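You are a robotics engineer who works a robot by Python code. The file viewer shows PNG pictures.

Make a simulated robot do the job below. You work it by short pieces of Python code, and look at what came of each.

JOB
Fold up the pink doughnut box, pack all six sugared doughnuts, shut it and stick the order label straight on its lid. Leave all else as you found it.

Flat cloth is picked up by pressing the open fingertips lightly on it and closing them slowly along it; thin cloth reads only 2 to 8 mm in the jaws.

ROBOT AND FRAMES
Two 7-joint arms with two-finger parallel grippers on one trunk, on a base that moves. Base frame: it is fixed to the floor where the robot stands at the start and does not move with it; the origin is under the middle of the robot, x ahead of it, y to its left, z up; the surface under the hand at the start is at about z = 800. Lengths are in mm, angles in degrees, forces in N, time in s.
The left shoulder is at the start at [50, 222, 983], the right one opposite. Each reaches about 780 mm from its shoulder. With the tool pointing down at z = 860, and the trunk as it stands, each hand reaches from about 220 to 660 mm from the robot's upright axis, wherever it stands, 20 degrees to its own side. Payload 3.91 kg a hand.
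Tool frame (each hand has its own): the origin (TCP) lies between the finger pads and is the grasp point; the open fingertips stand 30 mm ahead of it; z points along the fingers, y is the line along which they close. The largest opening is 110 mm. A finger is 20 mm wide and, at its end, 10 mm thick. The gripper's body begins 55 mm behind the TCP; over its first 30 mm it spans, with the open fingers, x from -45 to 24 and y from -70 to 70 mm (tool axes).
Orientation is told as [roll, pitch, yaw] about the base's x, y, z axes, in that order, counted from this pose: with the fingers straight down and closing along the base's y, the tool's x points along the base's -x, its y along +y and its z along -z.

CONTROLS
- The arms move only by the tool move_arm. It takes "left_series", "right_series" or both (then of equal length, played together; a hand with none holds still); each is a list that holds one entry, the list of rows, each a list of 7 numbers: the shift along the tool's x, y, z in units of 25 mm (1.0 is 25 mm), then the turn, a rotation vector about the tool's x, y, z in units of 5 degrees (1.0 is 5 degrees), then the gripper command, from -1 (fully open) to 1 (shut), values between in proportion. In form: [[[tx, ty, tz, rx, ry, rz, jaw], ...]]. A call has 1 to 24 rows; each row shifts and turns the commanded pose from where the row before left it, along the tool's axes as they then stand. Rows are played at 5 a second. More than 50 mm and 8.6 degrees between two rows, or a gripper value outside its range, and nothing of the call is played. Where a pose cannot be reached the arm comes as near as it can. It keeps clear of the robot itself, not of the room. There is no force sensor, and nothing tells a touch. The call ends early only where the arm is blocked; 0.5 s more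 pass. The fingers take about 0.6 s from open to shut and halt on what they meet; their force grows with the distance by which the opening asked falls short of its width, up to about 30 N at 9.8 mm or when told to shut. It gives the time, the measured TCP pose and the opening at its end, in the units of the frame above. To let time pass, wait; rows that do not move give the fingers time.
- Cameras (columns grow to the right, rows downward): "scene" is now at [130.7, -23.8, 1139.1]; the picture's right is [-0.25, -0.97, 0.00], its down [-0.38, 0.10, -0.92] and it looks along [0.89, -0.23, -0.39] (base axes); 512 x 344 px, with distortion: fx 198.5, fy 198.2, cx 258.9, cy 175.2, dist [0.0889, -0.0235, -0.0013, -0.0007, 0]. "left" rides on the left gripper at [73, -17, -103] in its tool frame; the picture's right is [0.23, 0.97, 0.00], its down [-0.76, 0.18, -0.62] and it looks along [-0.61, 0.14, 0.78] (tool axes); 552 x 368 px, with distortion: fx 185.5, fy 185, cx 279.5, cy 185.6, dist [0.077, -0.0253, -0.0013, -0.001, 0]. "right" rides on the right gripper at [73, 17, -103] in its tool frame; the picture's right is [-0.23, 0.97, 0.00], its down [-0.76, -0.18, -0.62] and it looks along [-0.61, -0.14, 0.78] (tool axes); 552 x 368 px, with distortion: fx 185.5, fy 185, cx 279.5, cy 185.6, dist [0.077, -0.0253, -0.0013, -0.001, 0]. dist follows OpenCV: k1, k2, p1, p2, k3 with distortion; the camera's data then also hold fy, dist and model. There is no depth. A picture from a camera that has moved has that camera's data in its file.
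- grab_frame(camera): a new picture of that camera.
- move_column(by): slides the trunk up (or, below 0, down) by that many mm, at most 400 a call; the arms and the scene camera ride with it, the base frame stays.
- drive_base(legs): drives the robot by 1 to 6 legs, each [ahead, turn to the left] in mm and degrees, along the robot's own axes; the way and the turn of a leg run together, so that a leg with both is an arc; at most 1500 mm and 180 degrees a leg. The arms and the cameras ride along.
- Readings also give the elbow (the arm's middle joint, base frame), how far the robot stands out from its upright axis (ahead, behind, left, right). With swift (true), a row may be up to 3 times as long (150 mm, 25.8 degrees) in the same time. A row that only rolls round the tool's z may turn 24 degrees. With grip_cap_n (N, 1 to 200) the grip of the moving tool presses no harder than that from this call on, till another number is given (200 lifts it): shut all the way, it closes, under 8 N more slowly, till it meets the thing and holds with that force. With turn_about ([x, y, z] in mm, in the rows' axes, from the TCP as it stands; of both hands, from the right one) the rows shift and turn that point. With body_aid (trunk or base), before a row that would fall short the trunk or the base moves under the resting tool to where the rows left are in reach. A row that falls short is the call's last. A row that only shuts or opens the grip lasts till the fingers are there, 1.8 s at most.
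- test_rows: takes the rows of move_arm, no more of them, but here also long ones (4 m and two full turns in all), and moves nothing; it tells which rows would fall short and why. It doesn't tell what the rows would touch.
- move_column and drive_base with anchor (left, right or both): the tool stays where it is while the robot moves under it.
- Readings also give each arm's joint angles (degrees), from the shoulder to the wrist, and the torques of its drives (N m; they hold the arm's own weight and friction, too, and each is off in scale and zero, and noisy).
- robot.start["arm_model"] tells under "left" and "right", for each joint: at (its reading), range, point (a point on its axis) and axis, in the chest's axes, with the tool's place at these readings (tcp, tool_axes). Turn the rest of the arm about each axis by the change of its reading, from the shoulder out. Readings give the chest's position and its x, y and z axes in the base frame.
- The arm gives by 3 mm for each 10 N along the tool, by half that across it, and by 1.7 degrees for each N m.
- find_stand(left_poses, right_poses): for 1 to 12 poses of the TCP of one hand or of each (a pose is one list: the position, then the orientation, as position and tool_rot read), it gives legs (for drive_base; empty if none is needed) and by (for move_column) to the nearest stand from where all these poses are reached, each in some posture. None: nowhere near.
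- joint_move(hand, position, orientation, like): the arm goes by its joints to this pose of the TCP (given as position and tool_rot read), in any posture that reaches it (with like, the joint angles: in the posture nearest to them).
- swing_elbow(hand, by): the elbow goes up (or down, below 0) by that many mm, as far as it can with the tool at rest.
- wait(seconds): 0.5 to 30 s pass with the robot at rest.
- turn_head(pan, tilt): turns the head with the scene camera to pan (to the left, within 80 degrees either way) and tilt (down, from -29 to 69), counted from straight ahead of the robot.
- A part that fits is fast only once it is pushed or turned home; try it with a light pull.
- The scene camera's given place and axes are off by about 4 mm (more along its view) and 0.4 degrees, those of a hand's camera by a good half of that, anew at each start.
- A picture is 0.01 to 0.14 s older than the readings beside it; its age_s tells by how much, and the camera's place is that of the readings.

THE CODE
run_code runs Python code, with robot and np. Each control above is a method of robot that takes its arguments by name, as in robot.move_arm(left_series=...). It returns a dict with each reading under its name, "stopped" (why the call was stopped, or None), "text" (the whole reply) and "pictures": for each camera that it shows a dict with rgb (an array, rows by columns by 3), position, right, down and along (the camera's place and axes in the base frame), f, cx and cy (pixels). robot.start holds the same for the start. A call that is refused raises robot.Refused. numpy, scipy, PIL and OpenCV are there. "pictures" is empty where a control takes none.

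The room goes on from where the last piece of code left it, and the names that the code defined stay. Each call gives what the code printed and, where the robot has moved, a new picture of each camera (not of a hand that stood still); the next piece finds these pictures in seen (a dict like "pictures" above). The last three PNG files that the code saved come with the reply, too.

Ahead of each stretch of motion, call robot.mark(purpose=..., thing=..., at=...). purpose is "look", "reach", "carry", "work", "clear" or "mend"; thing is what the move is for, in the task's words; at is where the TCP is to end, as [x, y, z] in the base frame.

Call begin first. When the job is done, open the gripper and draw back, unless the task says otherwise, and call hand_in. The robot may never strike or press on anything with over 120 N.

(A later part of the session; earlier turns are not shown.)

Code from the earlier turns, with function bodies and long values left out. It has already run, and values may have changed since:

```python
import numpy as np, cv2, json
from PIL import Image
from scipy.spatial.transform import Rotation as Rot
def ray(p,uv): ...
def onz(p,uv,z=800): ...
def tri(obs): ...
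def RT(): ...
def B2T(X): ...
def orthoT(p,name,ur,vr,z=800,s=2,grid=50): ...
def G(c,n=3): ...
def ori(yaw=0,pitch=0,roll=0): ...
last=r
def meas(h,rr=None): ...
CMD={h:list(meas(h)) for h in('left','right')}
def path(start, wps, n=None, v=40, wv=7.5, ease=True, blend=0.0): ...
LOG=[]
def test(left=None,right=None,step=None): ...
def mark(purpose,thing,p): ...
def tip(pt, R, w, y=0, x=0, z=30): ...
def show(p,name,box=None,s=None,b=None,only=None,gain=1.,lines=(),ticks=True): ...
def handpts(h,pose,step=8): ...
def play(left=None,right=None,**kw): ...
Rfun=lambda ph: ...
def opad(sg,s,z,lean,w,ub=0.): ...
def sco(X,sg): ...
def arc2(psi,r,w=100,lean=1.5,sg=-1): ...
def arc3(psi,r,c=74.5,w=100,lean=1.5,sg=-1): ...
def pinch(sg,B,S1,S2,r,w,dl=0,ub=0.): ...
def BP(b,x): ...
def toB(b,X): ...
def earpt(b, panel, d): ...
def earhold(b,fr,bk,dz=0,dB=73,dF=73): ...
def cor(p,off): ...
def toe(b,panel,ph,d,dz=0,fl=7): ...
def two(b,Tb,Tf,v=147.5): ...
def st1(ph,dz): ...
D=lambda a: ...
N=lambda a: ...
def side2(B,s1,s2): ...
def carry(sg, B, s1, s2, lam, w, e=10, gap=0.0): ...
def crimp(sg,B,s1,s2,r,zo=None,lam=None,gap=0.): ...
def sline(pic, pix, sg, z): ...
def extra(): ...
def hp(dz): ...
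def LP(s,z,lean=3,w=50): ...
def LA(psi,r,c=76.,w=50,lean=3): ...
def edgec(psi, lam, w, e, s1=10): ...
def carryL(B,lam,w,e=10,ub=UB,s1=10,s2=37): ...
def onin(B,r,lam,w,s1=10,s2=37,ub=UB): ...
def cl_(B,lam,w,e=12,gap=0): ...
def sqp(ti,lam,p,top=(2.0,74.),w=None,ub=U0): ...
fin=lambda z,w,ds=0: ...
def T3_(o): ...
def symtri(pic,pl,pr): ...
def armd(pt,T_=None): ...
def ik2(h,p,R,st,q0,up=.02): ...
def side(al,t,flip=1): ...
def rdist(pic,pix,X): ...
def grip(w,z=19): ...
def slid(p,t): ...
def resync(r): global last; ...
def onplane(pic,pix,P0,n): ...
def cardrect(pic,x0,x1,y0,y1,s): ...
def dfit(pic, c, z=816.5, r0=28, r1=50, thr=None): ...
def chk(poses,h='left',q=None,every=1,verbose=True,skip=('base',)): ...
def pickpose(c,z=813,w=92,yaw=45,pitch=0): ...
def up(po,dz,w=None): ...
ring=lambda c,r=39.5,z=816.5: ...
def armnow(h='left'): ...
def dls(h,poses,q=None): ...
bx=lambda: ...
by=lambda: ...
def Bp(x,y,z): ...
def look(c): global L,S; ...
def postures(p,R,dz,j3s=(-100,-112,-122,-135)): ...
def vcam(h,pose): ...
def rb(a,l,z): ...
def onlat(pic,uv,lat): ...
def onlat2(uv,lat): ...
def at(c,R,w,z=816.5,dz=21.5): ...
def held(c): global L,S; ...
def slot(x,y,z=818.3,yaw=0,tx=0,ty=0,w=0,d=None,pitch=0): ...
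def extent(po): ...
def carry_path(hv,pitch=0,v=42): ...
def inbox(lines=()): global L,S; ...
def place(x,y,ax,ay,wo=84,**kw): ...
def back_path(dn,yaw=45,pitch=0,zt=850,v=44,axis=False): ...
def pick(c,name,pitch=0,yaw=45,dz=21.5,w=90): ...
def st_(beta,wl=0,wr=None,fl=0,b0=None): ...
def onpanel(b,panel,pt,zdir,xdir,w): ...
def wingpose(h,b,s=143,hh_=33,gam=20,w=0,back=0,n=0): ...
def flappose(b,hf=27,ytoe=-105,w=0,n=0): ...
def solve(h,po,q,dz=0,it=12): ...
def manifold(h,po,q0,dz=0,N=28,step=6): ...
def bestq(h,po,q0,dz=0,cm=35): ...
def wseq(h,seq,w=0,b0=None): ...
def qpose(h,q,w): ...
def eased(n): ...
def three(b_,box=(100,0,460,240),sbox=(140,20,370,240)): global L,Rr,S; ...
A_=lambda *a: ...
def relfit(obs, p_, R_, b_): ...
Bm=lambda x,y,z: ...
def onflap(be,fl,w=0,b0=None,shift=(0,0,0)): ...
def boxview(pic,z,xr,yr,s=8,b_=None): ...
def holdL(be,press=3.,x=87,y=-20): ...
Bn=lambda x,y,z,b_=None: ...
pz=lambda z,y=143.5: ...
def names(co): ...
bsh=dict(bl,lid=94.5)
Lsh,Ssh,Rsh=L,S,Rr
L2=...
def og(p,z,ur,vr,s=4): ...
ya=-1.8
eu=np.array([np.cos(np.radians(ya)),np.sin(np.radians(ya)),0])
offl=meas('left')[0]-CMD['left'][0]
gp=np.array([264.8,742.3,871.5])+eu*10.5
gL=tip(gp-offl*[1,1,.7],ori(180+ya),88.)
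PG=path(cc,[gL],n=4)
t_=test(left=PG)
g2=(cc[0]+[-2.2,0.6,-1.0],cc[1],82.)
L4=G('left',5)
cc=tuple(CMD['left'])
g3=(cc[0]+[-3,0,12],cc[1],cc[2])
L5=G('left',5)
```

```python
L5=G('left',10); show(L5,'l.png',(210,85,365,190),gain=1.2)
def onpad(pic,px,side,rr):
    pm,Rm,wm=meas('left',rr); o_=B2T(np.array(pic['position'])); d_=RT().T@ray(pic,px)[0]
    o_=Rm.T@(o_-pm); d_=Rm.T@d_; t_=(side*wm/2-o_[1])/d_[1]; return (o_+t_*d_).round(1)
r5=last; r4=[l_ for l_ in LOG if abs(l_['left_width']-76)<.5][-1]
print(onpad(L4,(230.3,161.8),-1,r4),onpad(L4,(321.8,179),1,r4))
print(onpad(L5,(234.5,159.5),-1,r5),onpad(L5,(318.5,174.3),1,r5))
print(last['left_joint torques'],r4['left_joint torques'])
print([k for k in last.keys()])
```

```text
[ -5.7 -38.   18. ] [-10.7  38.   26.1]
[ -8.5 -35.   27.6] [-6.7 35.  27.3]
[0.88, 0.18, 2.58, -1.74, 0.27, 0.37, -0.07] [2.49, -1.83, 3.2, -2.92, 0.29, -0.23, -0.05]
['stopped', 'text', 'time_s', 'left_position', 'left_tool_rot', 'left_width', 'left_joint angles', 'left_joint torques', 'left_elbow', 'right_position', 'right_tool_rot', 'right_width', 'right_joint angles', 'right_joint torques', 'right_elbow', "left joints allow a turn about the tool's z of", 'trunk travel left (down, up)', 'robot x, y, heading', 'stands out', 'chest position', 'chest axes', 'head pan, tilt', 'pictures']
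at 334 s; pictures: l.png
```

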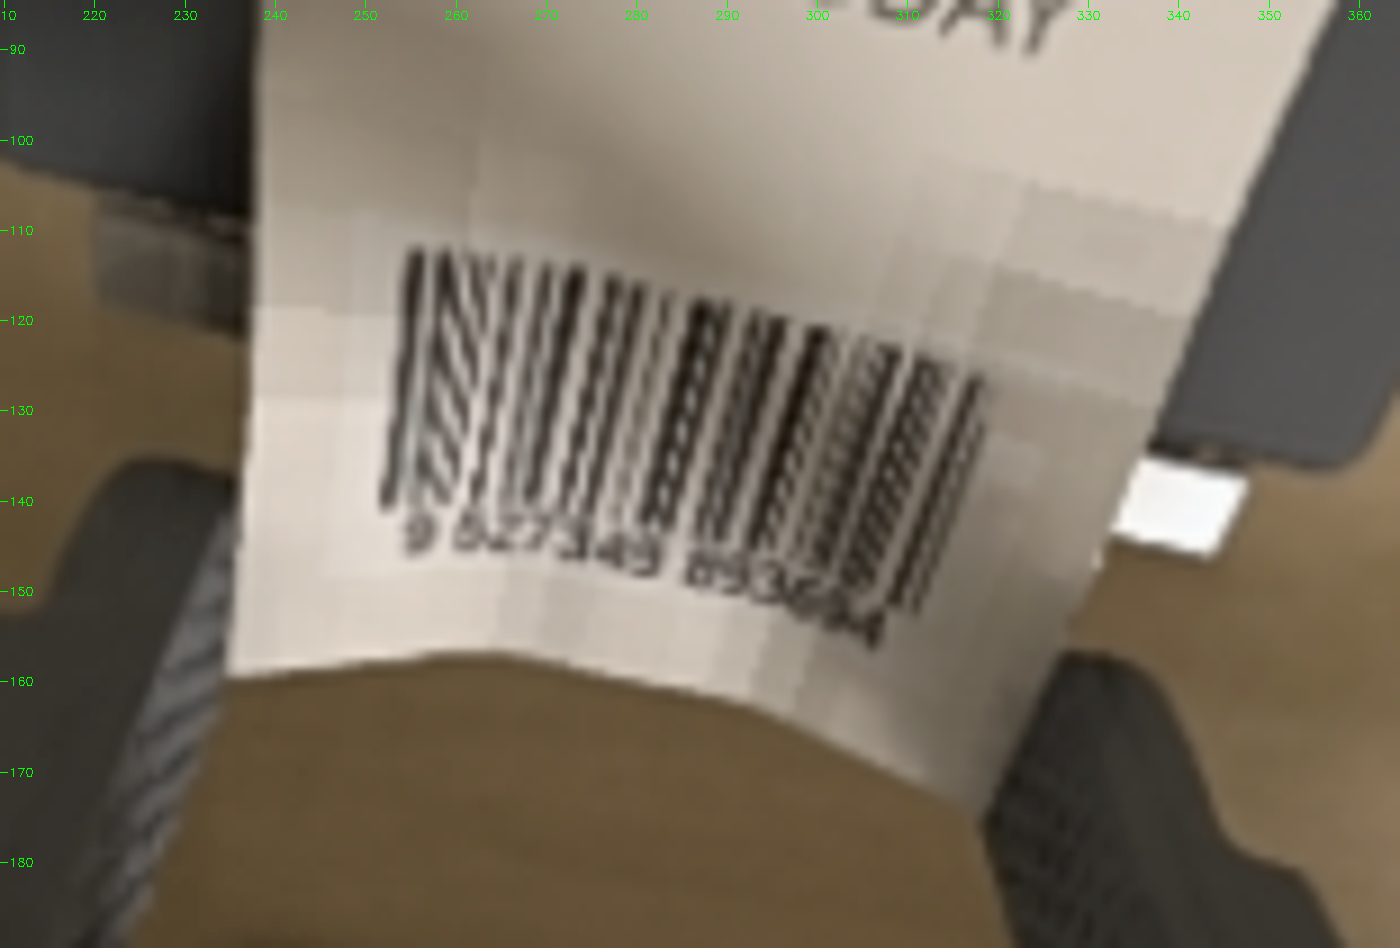

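```python
for px in [(266,157),(292,162.5)]: print([B2T(onz(L5,px,z))[0].round(1) for z in (874,877,880)])
ev=np.array([-eu[1],eu[0],0]); ez=np.array([0,0,1.])
Aedge=np.array([264.5,742.4,876.]); Bh=Aedge+eu*23+[0,0,1]
def RF(th,e=eu):
    t_=np.radians(th); z_=e*np.sin(t_)-ez*np.cos(t_); x_=-np.cross(ez,e); return np.c_[x_,np.cross(z_,x_),z_]
def FP(D,s,w,th=22):
    R_=RF(th); return tip(Bh+D*R_[:,1]-s*R_[:,2],R_,w,y=w/2)
cc=tuple(CMD['left'])
for th in (20,23,26):
    o1=(cc[0]+[0,0,6],cc[1],84.); mid=tip([272,742,912],Rot.from_matrix([cc[1],RF(th)]).mean().as_matrix(),70.)
    PF=path(cc,[o1],n=2,ease=False)+path(o1,[mid,FP(26,28,56,th)],v=30,blend=1.)
    PF2=path(PF[-1],[FP(26,-9,56,th)],n=4)+[FP(20,0,56,th),FP(10,8,56,th),FP(3,8,0,th)]
    print('theta',th); chk(PF+PF2,every=5)
```

```text
[array([263.7, 752.6, 874. ]), array([265.4, 752.7, 877. ]), array([267.1, 752.8, 880. ])]
[array([262.8, 729.4, 874. ]), array([264.5, 730. , 877. ]), array([266.3, 730.5, 880. ])]
theta 20
0 [270. 742. 916.] q [  77   94 -122   44  -54   61  -16] elb [  23.  662. 1234.] armcard,handcard,armbox,handbox,jmargin,reach (74, 121, 420, 563, 25, 558)
5 [268. 741. 931.] q [  79  102 -114   57  -70   58  -29] elb [  -5.  687. 1244.] armcard,handcard,armbox,handbox,jmargin,reach (74, 105, 420, 563, 33, 534)
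10 [268. 741. 938.] q [  81  109 -112   67  -78   49  -59] elb [ -36.  707. 1249.] armcard,handcard,armbox,handbox,jmargin,reach (65, 81, 420, 555, 35, 509)
15 [270. 742. 932.] q [  87  112 -117   69  -75   43  -95] elb [ -53.  716. 1239.] armcard,handcard,armbox,handbox,jmargin,reach (46, 61, 420, 529, 30, 506)
20 [285. 742. 908.] q [  73  103 -119   61  -54   34 -105] elb [ -13.  692. 1249.] armcard,handcard,armbox,handbox,jmargin,reach (46, 68, 420, 530, 28, 524)
22 [272. 742. 912.] q [  71  107 -117   66  -57   33 -102] elb [ -25.  700. 1257.] armcard,handcard,armbox,handbox,jmargin,reach (42, 56, 420, 525, 30, 514)
min [ 38  56 420 525  23 506] maxreach 558
theta 23
0 [270. 742. 916.] q [  77   94 -122   44  -54   61  -16] elb [  23.  662. 1234.] armcard,handcard,armbox,handbox,jmargin,reach (74, 121, 420, 563, 25, 558)
5 [268. 741. 931.] q [  79  102 -113   58  -72   57  -28] elb [  -8.  689. 1245.] armcard,handcard,armbox,handbox,jmargin,reach (73, 103, 420, 562, 34, 531)
10 [266. 741. 938.] q [  80  110 -112   70  -80   47  -57] elb [ -42.  711. 1251.] armcard,handcard,armbox,handbox,jmargin,reach (60, 74, 420, 553, 35, 502)
15 [267. 742. 931.] q [  88  115 -118   72  -77   39  -94] elb [ -63.  721. 1239.] armcard,handcard,armbox,handbox,jmargin,reach (38, 48, 420, 525, 29, 499)
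20 [283. 742. 908.] q [  73  105 -120   64  -54   30 -104] elb [ -21.  698. 1251.] armcard,handcard,armbox,handbox,jmargin,reach (38, 57, 420, 527, 27, 518)
22 [270. 742. 911.] q [  71  108 -118   68  -57   29 -102] elb [ -32.  704. 1259.] armcard,handcard,armbox,handbox,jmargin,reach (34, 44, 420, 521, 29, 507)
min [ 29  44 420 521  22 498] maxreach 558
theta 26
0 [270. 742. 916.] q [  77   94 -122   44  -54   61  -16] elb [  23.  662. 1234.] armcard,handcard,armbox,handbox,jmargin,reach (74, 121, 420, 563, 25, 558)
5 [267. 741. 931.] q [  79  103 -113   60  -73   56  -27] elb [ -10.  691. 1245.] armcard,handcard,armbox,handbox,jmargin,reach (72, 101, 420, 561, 34, 528)
10 [265. 740. 938.] q [  80  112 -112   73  -82   44  -55] elb [ -48.  714. 1253.] armcard,handcard,armbox,handbox,jmargin,reach (56, 66, 420, 551, 35, 496)
15 [264. 742. 930.] q [  88  117 -119   74  -78   35  -93] elb [ -73.  725. 1238.] armcard,handcard,armbox,handbox,jmargin,reach (29, 35, 420, 521, 28, 491)
20 [282. 742. 907.] q [  74  107 -121   67  -55   25 -104] elb [ -28.  702. 1252.] armcard,handcard,armbox,handbox,jmargin,reach (30, 46, 420, 523, 26, 511)
22 [268. 742. 910.] q [  72  110 -119   71  -57   24 -102] elb [ -39.  708. 1260.] armcard,handcard,armbox,handbox,jmargin,reach (24, 33, 420, 518, 28, 501)
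min [ 20  33 420 518  21 491] maxreach 558
at 334 s; pictures: none, as the robot has not moved
```

```python
th=22; cc=tuple(CMD['left'])
o1=(cc[0]+[0,0,1],cc[1],82.); o2=(cc[0]+[0,0,10],cc[1],82.)
mid=tip([272,742,905],Rot.from_matrix([cc[1],RF(th)]).mean().as_matrix(),70.)
hF=FP(27,24,56,th)
PF=[o1,o2]+path(o2,[mid,hF],v=30,wv=8.3,blend=1.)
chk(PF,verbose=False); t_=test(left=PF)
print(min(handpts('left',po)[k][:,2].min() for po in PF[2:] for k in (0,1)))
if 'every row' in t_['text']:
    mark('mend','order label: grip its free end by the faces',FP(27,-9,56,th)[0]); play(left=PF,grip_cap_n=200)
    L6=G('left',5); show(L6,'l.png',gain=1.4); print('armd',armd(armnow()))
```

```text
min [ 39  51 420 525  25 502] maxreach 558
every row is in reach
885.3919685532144
left p [269.8 742.3 926.2] rpy [-21.9   0.   88. ] w 55.6 | meas-cmd [ 1.6  0.  -1.2] [ 0.   0.1 -0.2] q [  88  113 -118   70  -76   40  -94] elb [ -56.  721. 1234.]
right p [-231.2  -40.2  887.8] rpy [-88.1  82.3 130.7] w 20.0 | meas-cmd [ 4.9 -2.4  1.9] [-0.   0.3  0.4] q [  20   52  -60   80  -16   61 -122] elb [-601.  -79. 1056.]
t 337.3 chest [-376.  327. 1240.] stopped None
armd 38.791488924271704
at 337 s; pictures: scene, left, l.png
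```

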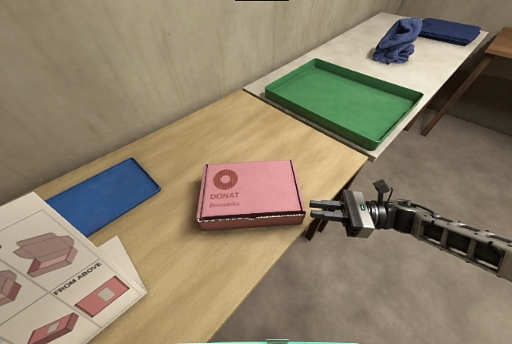

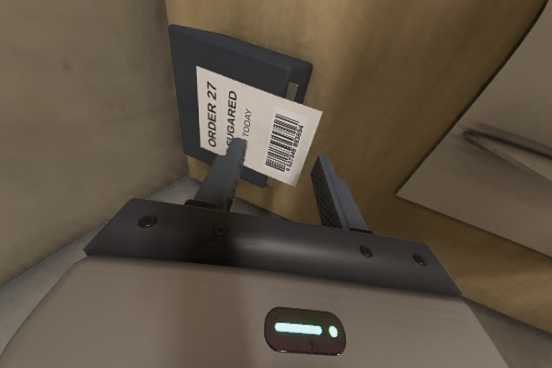

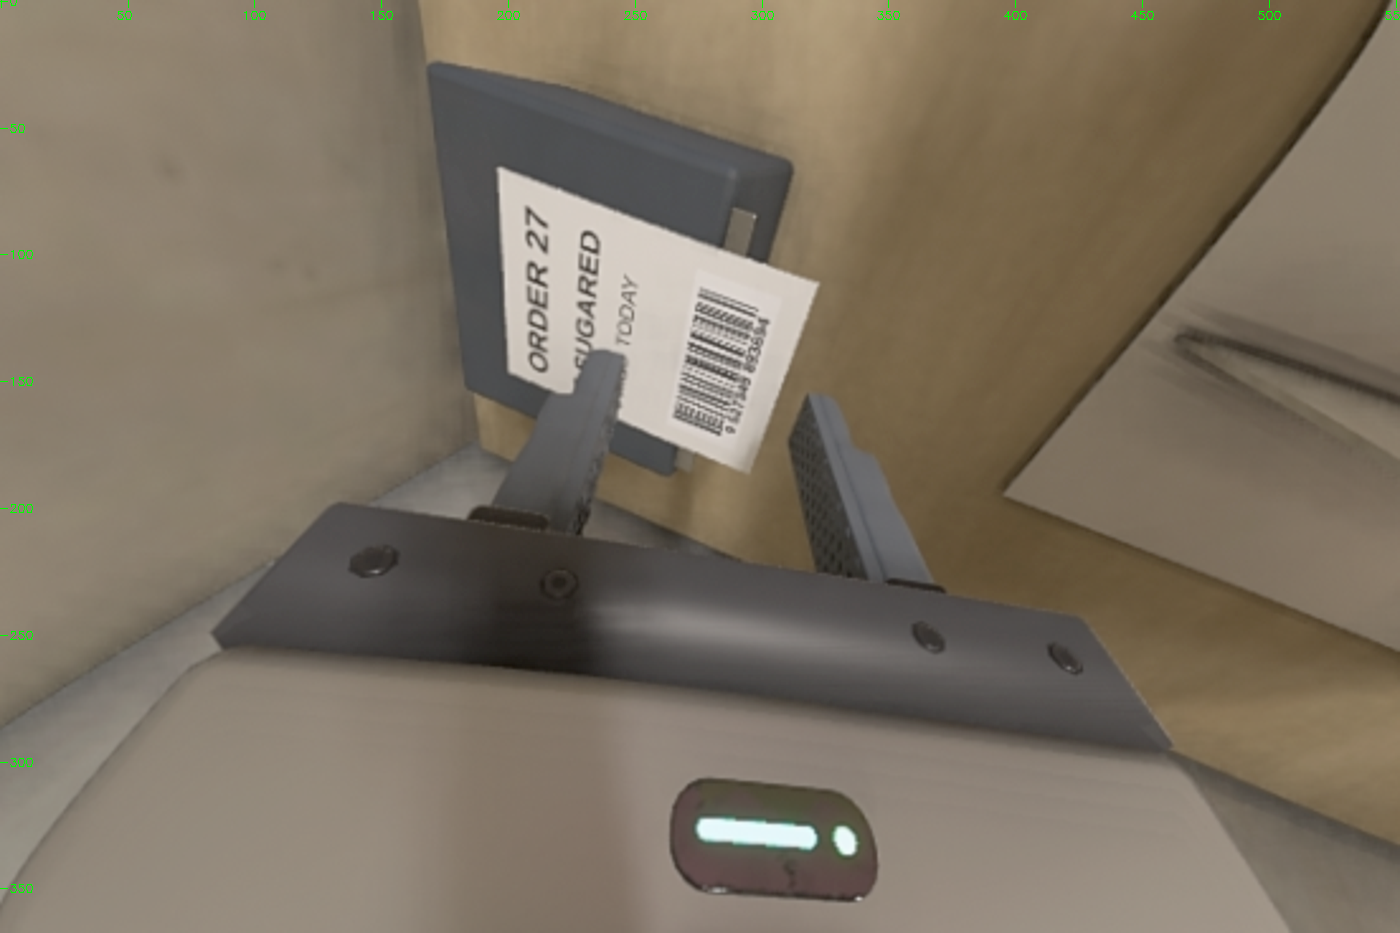

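```python
Image.fromarray(orthoT(L6,None,(245,395),(675,805),z=876.5,s=6,grid=10)).save('o.png')
for a_,b_ in [((314.8,159.7),(322.5,111)),((235.5,143),(295,186))]:
    t_=tri([(L2,a_),(L6,b_)]); print(B2T(t_[0]).round(1),t_[1])
def Ds(rr=None):
    pm,Rm,wm=meas('left',rr); tp=pm+Rm@np.array([0,wm/2,30]); tr=pm+Rm@np.array([0,-wm/2,30])
    print('D',((tp-Bh)@Rm[:,1]).round(1),'s',(-(tp-Bh)@Rm[:,2]).round(1),'front tip',tp.round(1),'rear tip',tr.round(1))
Ds()
pm,Rm,wm=meas('left')
show(L6,'l.png',(220,70,380,220),gain=1.3,lines=[np.array([pm+Rm@np.array([x_,sy*wm/2,z_]) for x_,z_ in[(10,0),(10,30),(-10,30),(-10,0)]]) for sy in(1,-1)])
```

```text
[262.5 703.7 874.2] [array([ 0.1, -0. ]), array([0. , 0.2])]
[264.9 780.1 873.3] [array([ 0.6, -0.4]), array([0.2, 0.6])]
D 25.9 s 22.2 front tip [255.2 742.8 888. ] rear tip [306.8 741.  908.7]
at 337 s; pictures: o.png, l.png
```

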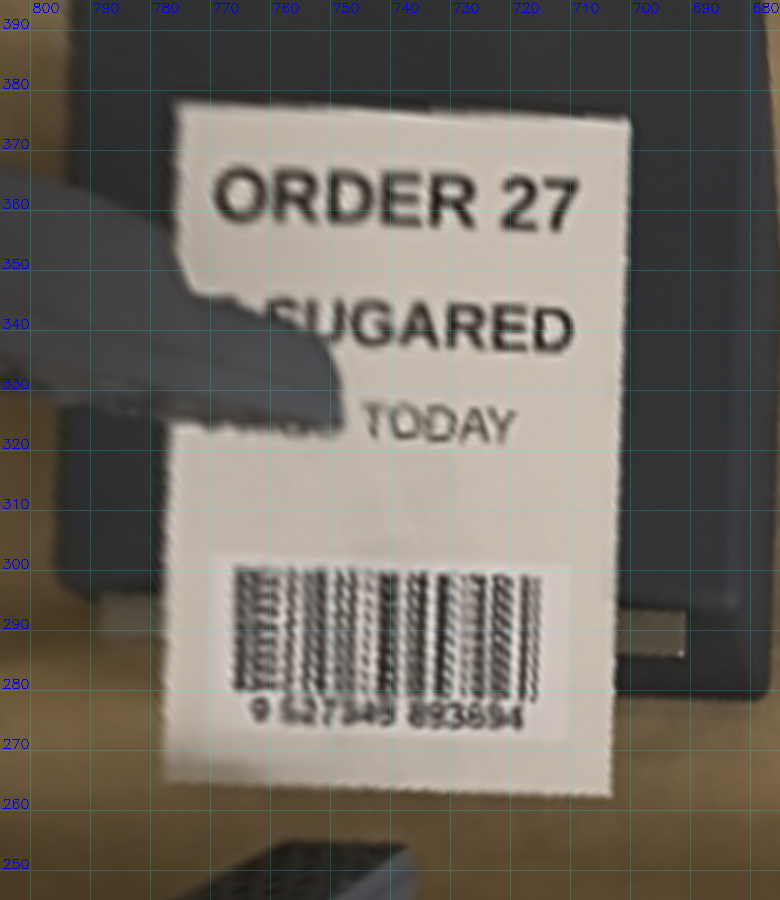

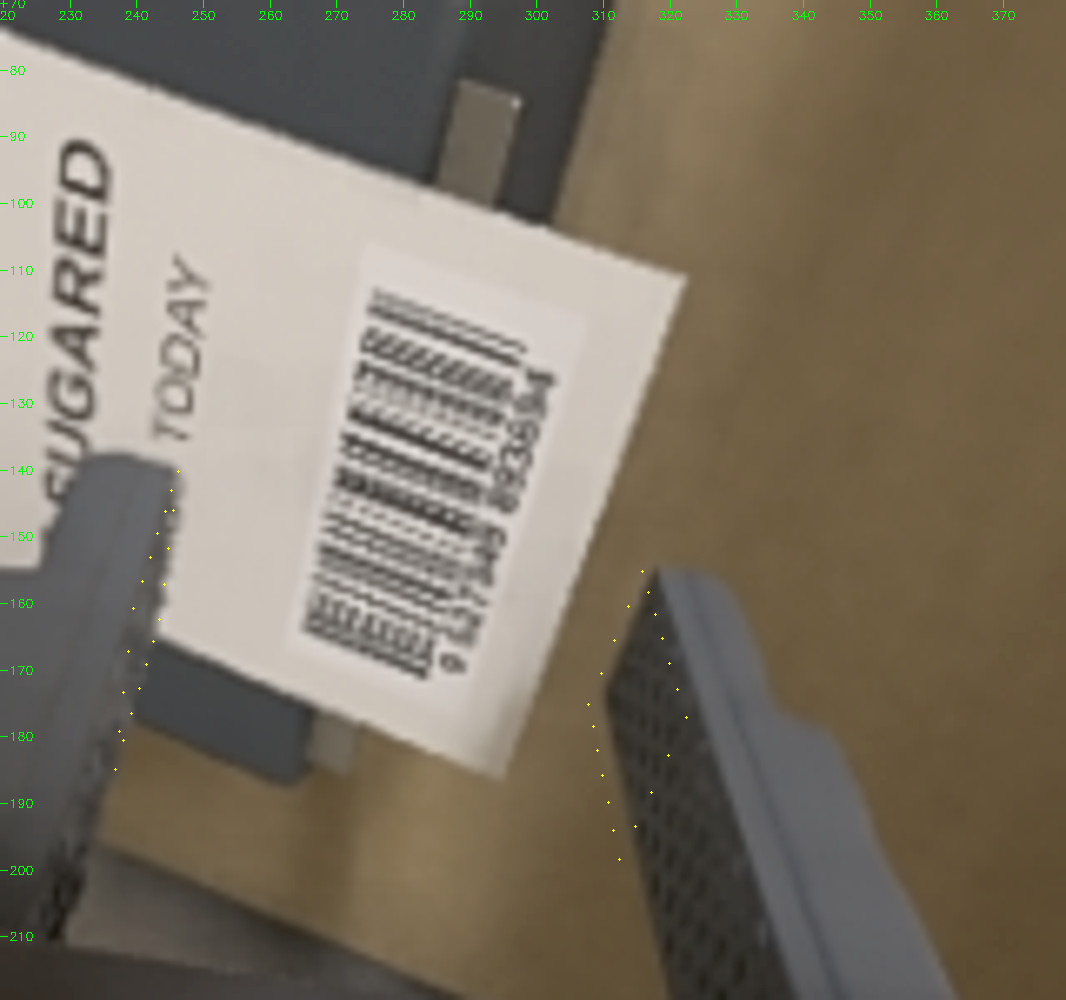

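```python
offl=meas('left')[0]-CMD['left'][0]; offl=np.array([1.0,0.6,-1.0])
FC=lambda D,s,w:cor(FP(D,s,w,th),offl)
cc=tuple(CMD['left'])
PI=path(cc,[FC(27,-9,56)],n=4)
PA=[FC(25.5,-8.5,56),FC(23.3,-4.5,56),FC(21,0.5,56),FC(18,4.5,56),FC(14.5,7.5,56)]
chk(PI+PA,verbose=False); t_=test(left=PI+PA)
if 'every row' in t_['text']:
    mark('reach','order label',PA[-1][0]); play(left=PI+PA)
    L7=G('left',5); show(L7,'l.png',(190,60,380,220),gain=1.3); print('armd',armd(armnow())); Ds()
```

```text
min [ 29  51 417 523  22 503] maxreach 518
every row is in reach
left p [285.6 740.2 917.8] rpy [-21.8   0.   88.1] w 55.6 | meas-cmd [ 0.6 -0.9 -0. ] [ 0.   0.2 -0.1] q [  94  109 -124   64  -73   40  -97] elb [ -40.  709. 1222.]
right p [-231.3  -40.2  887.8] rpy [-88.1  82.3 130.7] w 20.0 | meas-cmd [ 4.8 -2.4  1.9] [-0.   0.3  0.4] q [  20   51  -60   80  -16   61 -122] elb [-600.  -78. 1059.]
t 339.5 chest [-376.  327. 1241.] stopped None
armd 37.52433243851968
D 14.4 s 8.6 front tip [270.9 740.7 879.6] rear tip [322.5 739.  900.3]
at 339 s; pictures: scene, left, l.png
```

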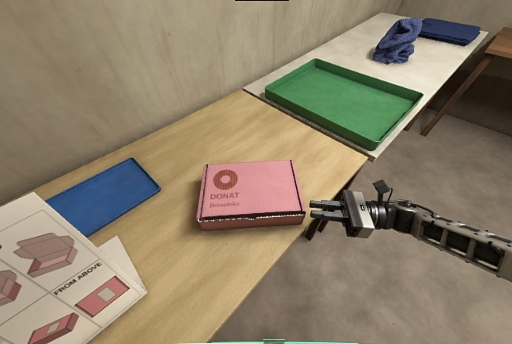

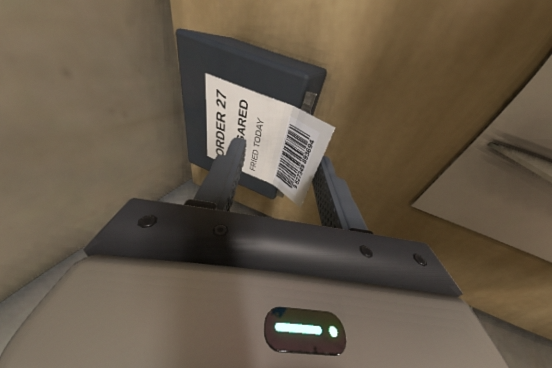

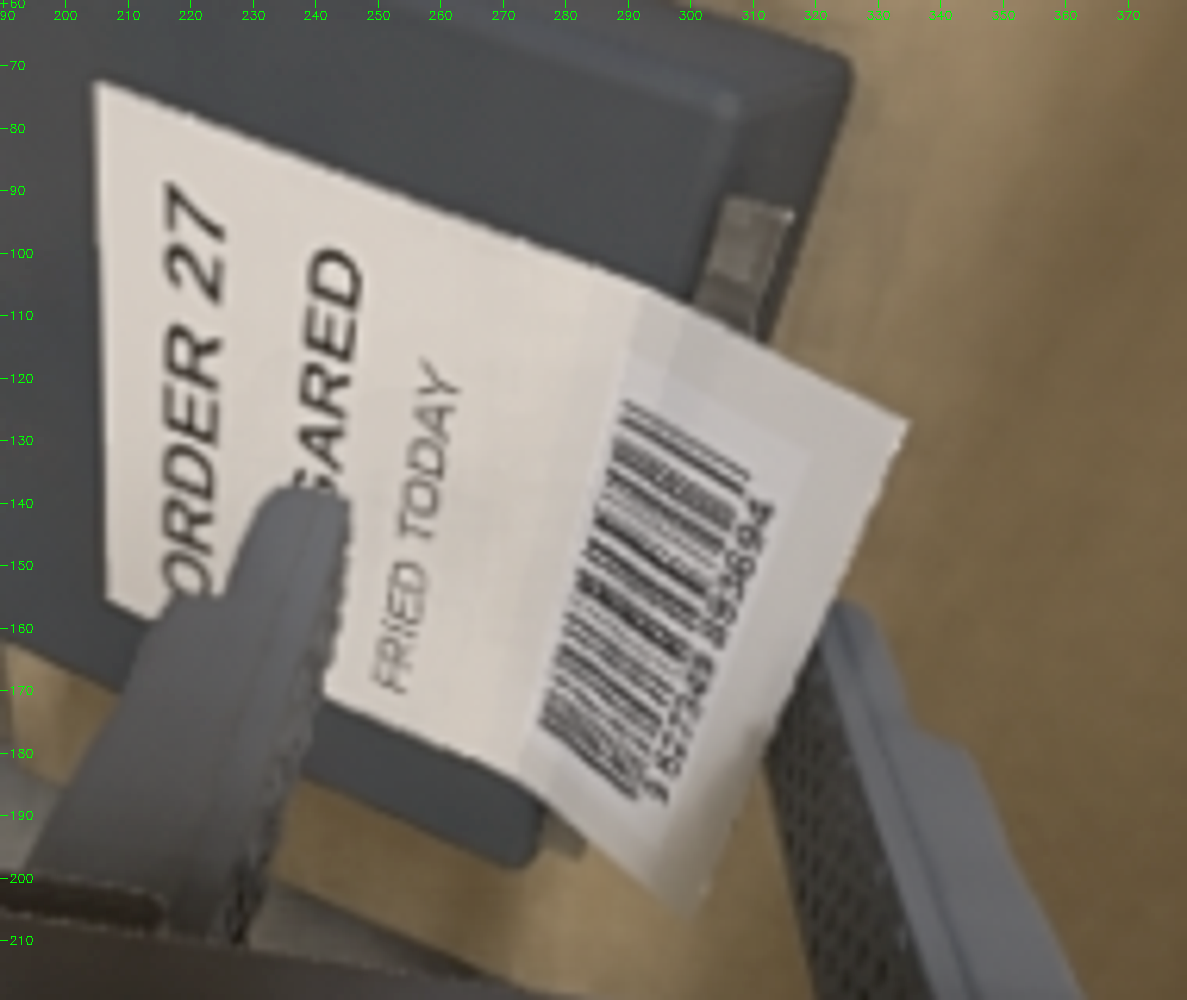

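```python
pm,Rm,wm=meas('left')
def onv(pic,px,yl):
    # point of the ray on the label's side plane at lateral offset yl from its centre line
    o_=B2T(np.array(pic['position'])); d_=RT().T@ray(pic,px)[0]; c_=np.array([263.5,741.3,0])
    t_=(yl-(o_-c_)@ev)/(d_@ev); return o_+t_*d_
for nm,px,yl in [('nR',(335.3,127),-38),('nL',(300,206.5),38),('bendR',(294,105.7),-38),('bendL',(272,183),38),('farR',(204.5,72.5),-38),('farL',(206.3,155.5),38),('pad near',(322,158),-10),('pad far',(312,181),10)]:
    X_=onv(L7,px,yl); print(nm,X_.round(1),'tool',(Rm.T@(X_-pm)).round(1))
print(B2T(onz(L7,(294,105.7),877)).round(1),B2T(onz(L7,(272,183),877)).round(1),B2T(onz(L7,(204.5,72.5),877)).round(1))
```

```text
nR [264.4 703.3 893.3] tool [37.7 27.7 15.4]
nL [267.7 779.2 890. ] tool [-38.3  28.1  18.7]
bendR [297.6 702.2 878.9] tool [37.6  2.1 41.1]
bendL [302.5 778.1 875. ] tool [-38.4   1.4  45.6]
farR [372.2 699.9 880. ] tool [ 37.5 -67.6  67.8]
farL [377.6 775.7 877.1] tool [-38.5 -69.2  71.5]
pad near [265.3 731.2 882.2] tool [ 9.7 31.7 25.7]
pad far [265.9 751.2 886.8] tool [-10.3  30.1  21.4]
[[298.1 702.7 877. ]] [[301.9 776.5 877. ]] [[374.6 700.6 877. ]]
at 339 s; pictures: none, as the robot has not moved
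```

```python
cc=tuple(CMD['left']); Rc_=cc[1]
st=lambda ds,dD,w:(cc[0]-Rc_[:,2]*ds+Rc_[:,1]*dD+ev*0.4,Rc_,w)
PC_=[st(2.5,0,48),st(5,0,39),st(5,.5,28),st(4.5,1,16),st(4,1.5,6),st(4,1.5,0)]
mark('reach','order label',PC_[-1][0]); play(left=PC_+[PC_[-1]])
L8=G('left',5); show(L8,'l.png',(190,60,380,220),gain=1.3); Ds()
```

```text
left p [283.6 741.1 921.3] rpy [-21.7   0.1  88.3] w 0.0 | meas-cmd [ 1.5 -0.5  0.3] [-0.1  0.3  0.1] q [  92  110 -122   65  -74   41  -96] elb [ -45.  710. 1223.]
right p [-231.3  -40.2  887.8] rpy [-88.1  82.3 130.7] w 20.0 | meas-cmd [ 4.8 -2.4  1.9] [-0.   0.3  0.4] q [  20   51  -60   80  -16   61 -122] elb [-600.  -78. 1059.]
t 342.3 chest [-376.  327. 1241.] stopped None
D -12.8 s 12.6 front tip [294.7 740.7 893.4] rear tip [294.7 740.7 893.4]
at 342 s; pictures: scene, left, l.png
```

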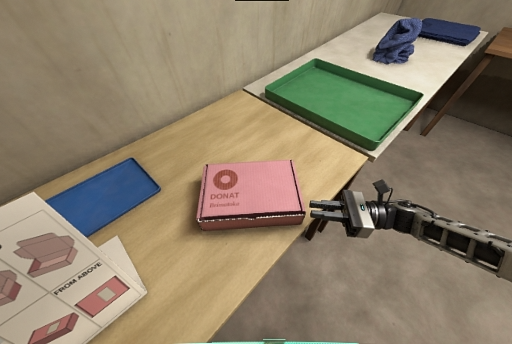

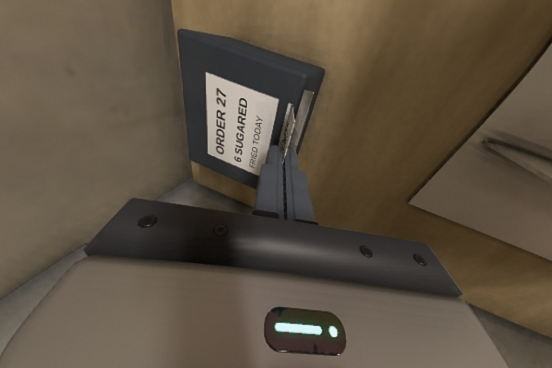

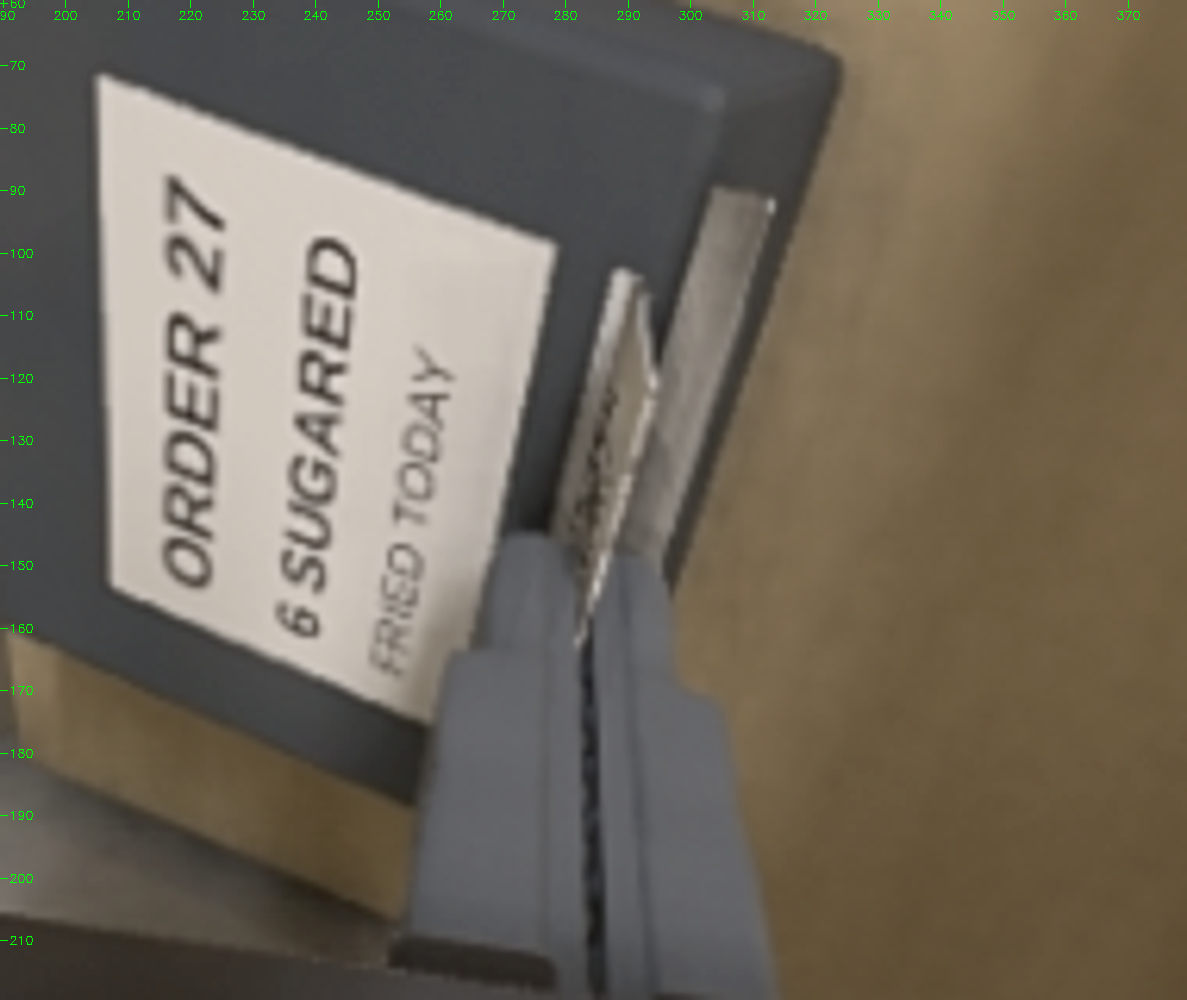

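```python
g0=tuple(CMD['left'])
pk=lambda du,dz:(g0[0]+eu*du+ez*dz,g0[1],0.)
PP=[pk(0.3,4),pk(1.5,10),pk(4,17),pk(8,24),pk(13,31)]
mark('carry','order label',pk(45,115)[0]); play(left=PP)
L9=G('left',5); show(L9,'l.png',(190,40,380,220),gain=1.3)
```

```text
left p [295.8 738.8 950. ] rpy [-21.7   0.   88.3] w 0.0 | meas-cmd [ 0.7 -2.4 -2. ] [0.  0.3 0.1] q [  90  110 -114   65  -76   46  -96] elb [ -44.  709. 1230.]
right p [-231.4  -40.2  887.8] rpy [-88.2  82.3 130.7] w 20.0 | meas-cmd [ 4.7 -2.4  1.9] [0.  0.3 0.5] q [  20   51  -60   80  -16   61 -122] elb [-600.  -78. 1059.]
t 343.7 chest [-376.  327. 1241.] stopped None
at 344 s; pictures: scene, left, l.png
```

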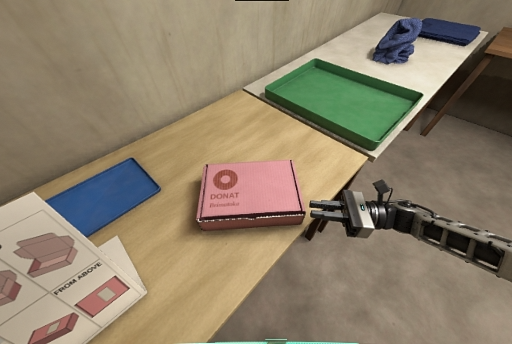

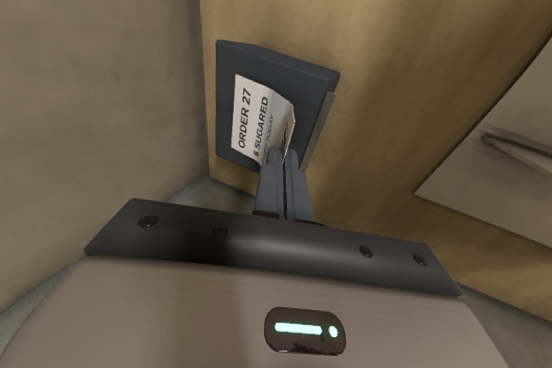

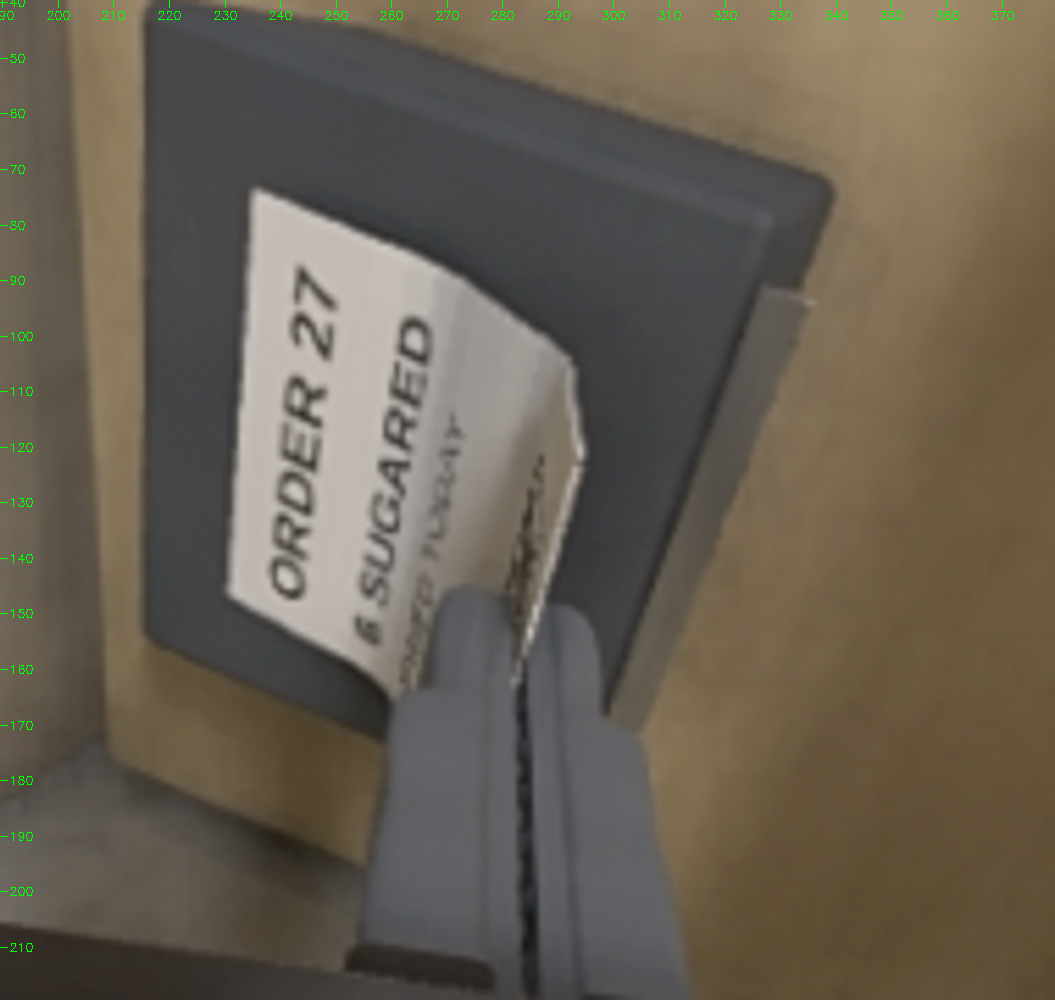

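```python
PP=[pk(17,38),pk(22,48),pk(27,60),pk(31,73),pk(33,88),pk(33,104),pk(32,114)]
chk(PP,verbose=False); t_=test(left=PP)
if 'every row' in t_['text']:
    mark('carry','order label',PP[-1][0]); play(left=PP)
    L10=G('left',5); show(L10,'l.png',(170,20,380,220),gain=1.3)
```

```text
min [ 69  92 418 549  34 517] maxreach 522
every row is in reach
left p [ 314.6  740.2 1036.3] rpy [-21.8   0.2  88.3] w 0.0 | meas-cmd [ 0.5 -0.4  1.3] [-0.2  0.2  0.1] q [ 87 110 -95  63 -84  62 -95] elb [ -41.  711. 1243.]
right p [-231.4  -40.3  887.9] rpy [-88.1  82.3 130.8] w 20.0 | meas-cmd [ 4.7 -2.5  2. ] [-0.   0.3  0.5] q [  20   52  -60   81  -16   61 -122] elb [-600.  -79. 1057.]
t 345.5 chest [-376.  329. 1239.] stopped None
at 345 s; pictures: scene, left, l.png
```

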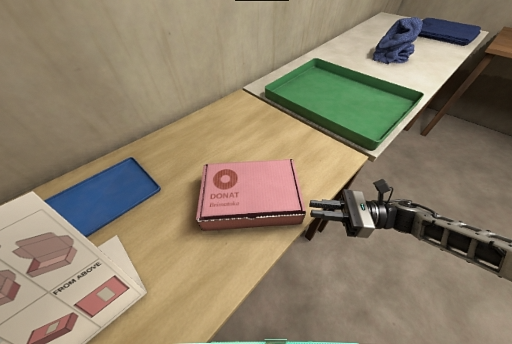

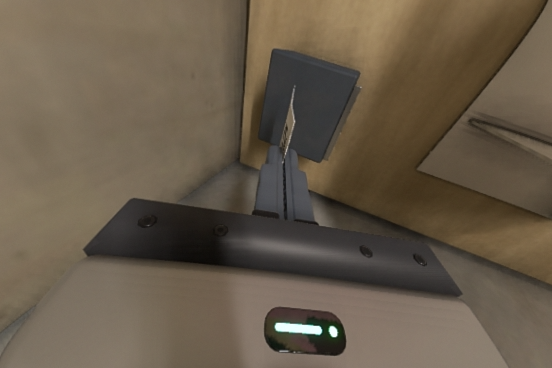

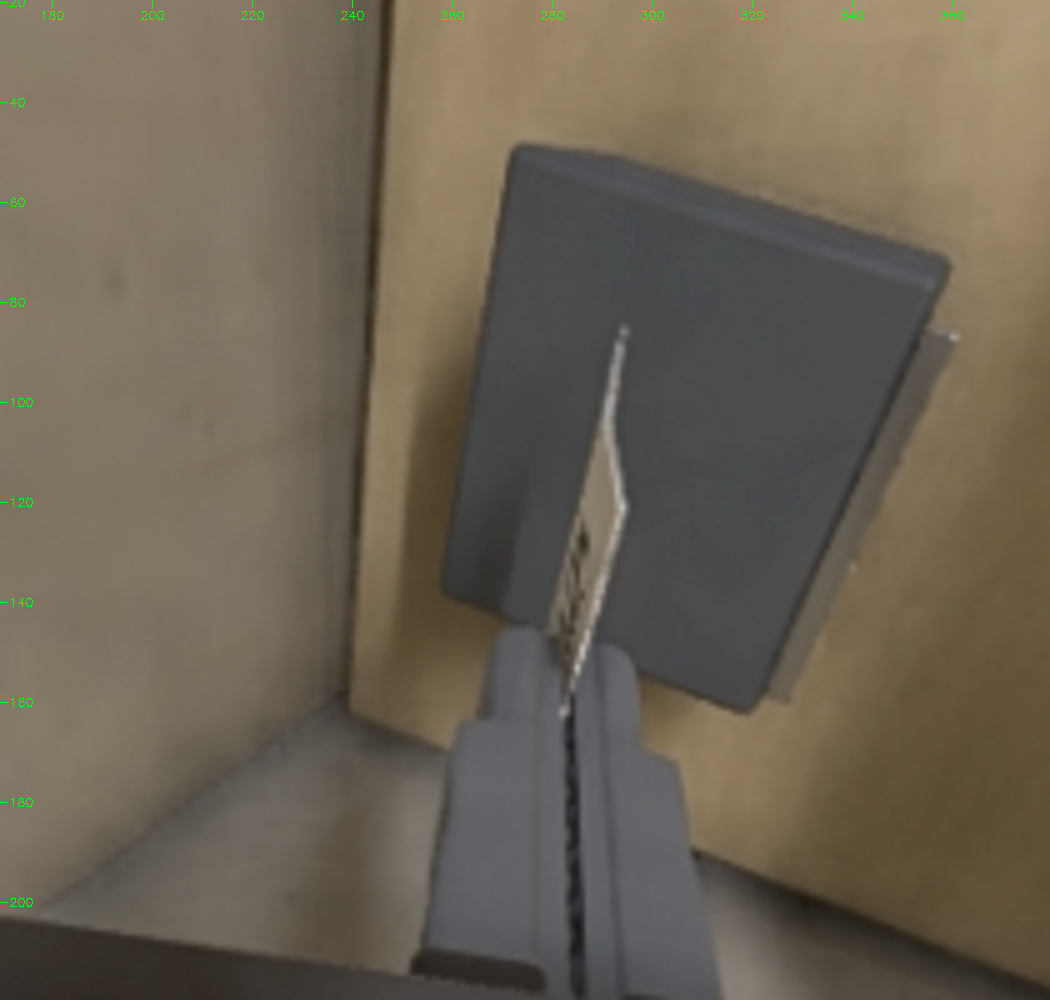

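```python
S=G('scene',8); Rr=G('right',5)
Image.fromarray(np.hstack([orthoT(p_,None,(-230,140),(-150,210),z=874,s=2,grid=50) for p_ in (S,Lsh)])).save('o.png')
show(Lsh,'l.png',(60,0,460,240),b=bsh,only=['lid','front','tL'])
show(S,'s.png',(180,140,320,240),b=bsh,only=['lid','front','tL','tR'])
```

```text
at 345 s; pictures: o.png, l.png, s.png
```

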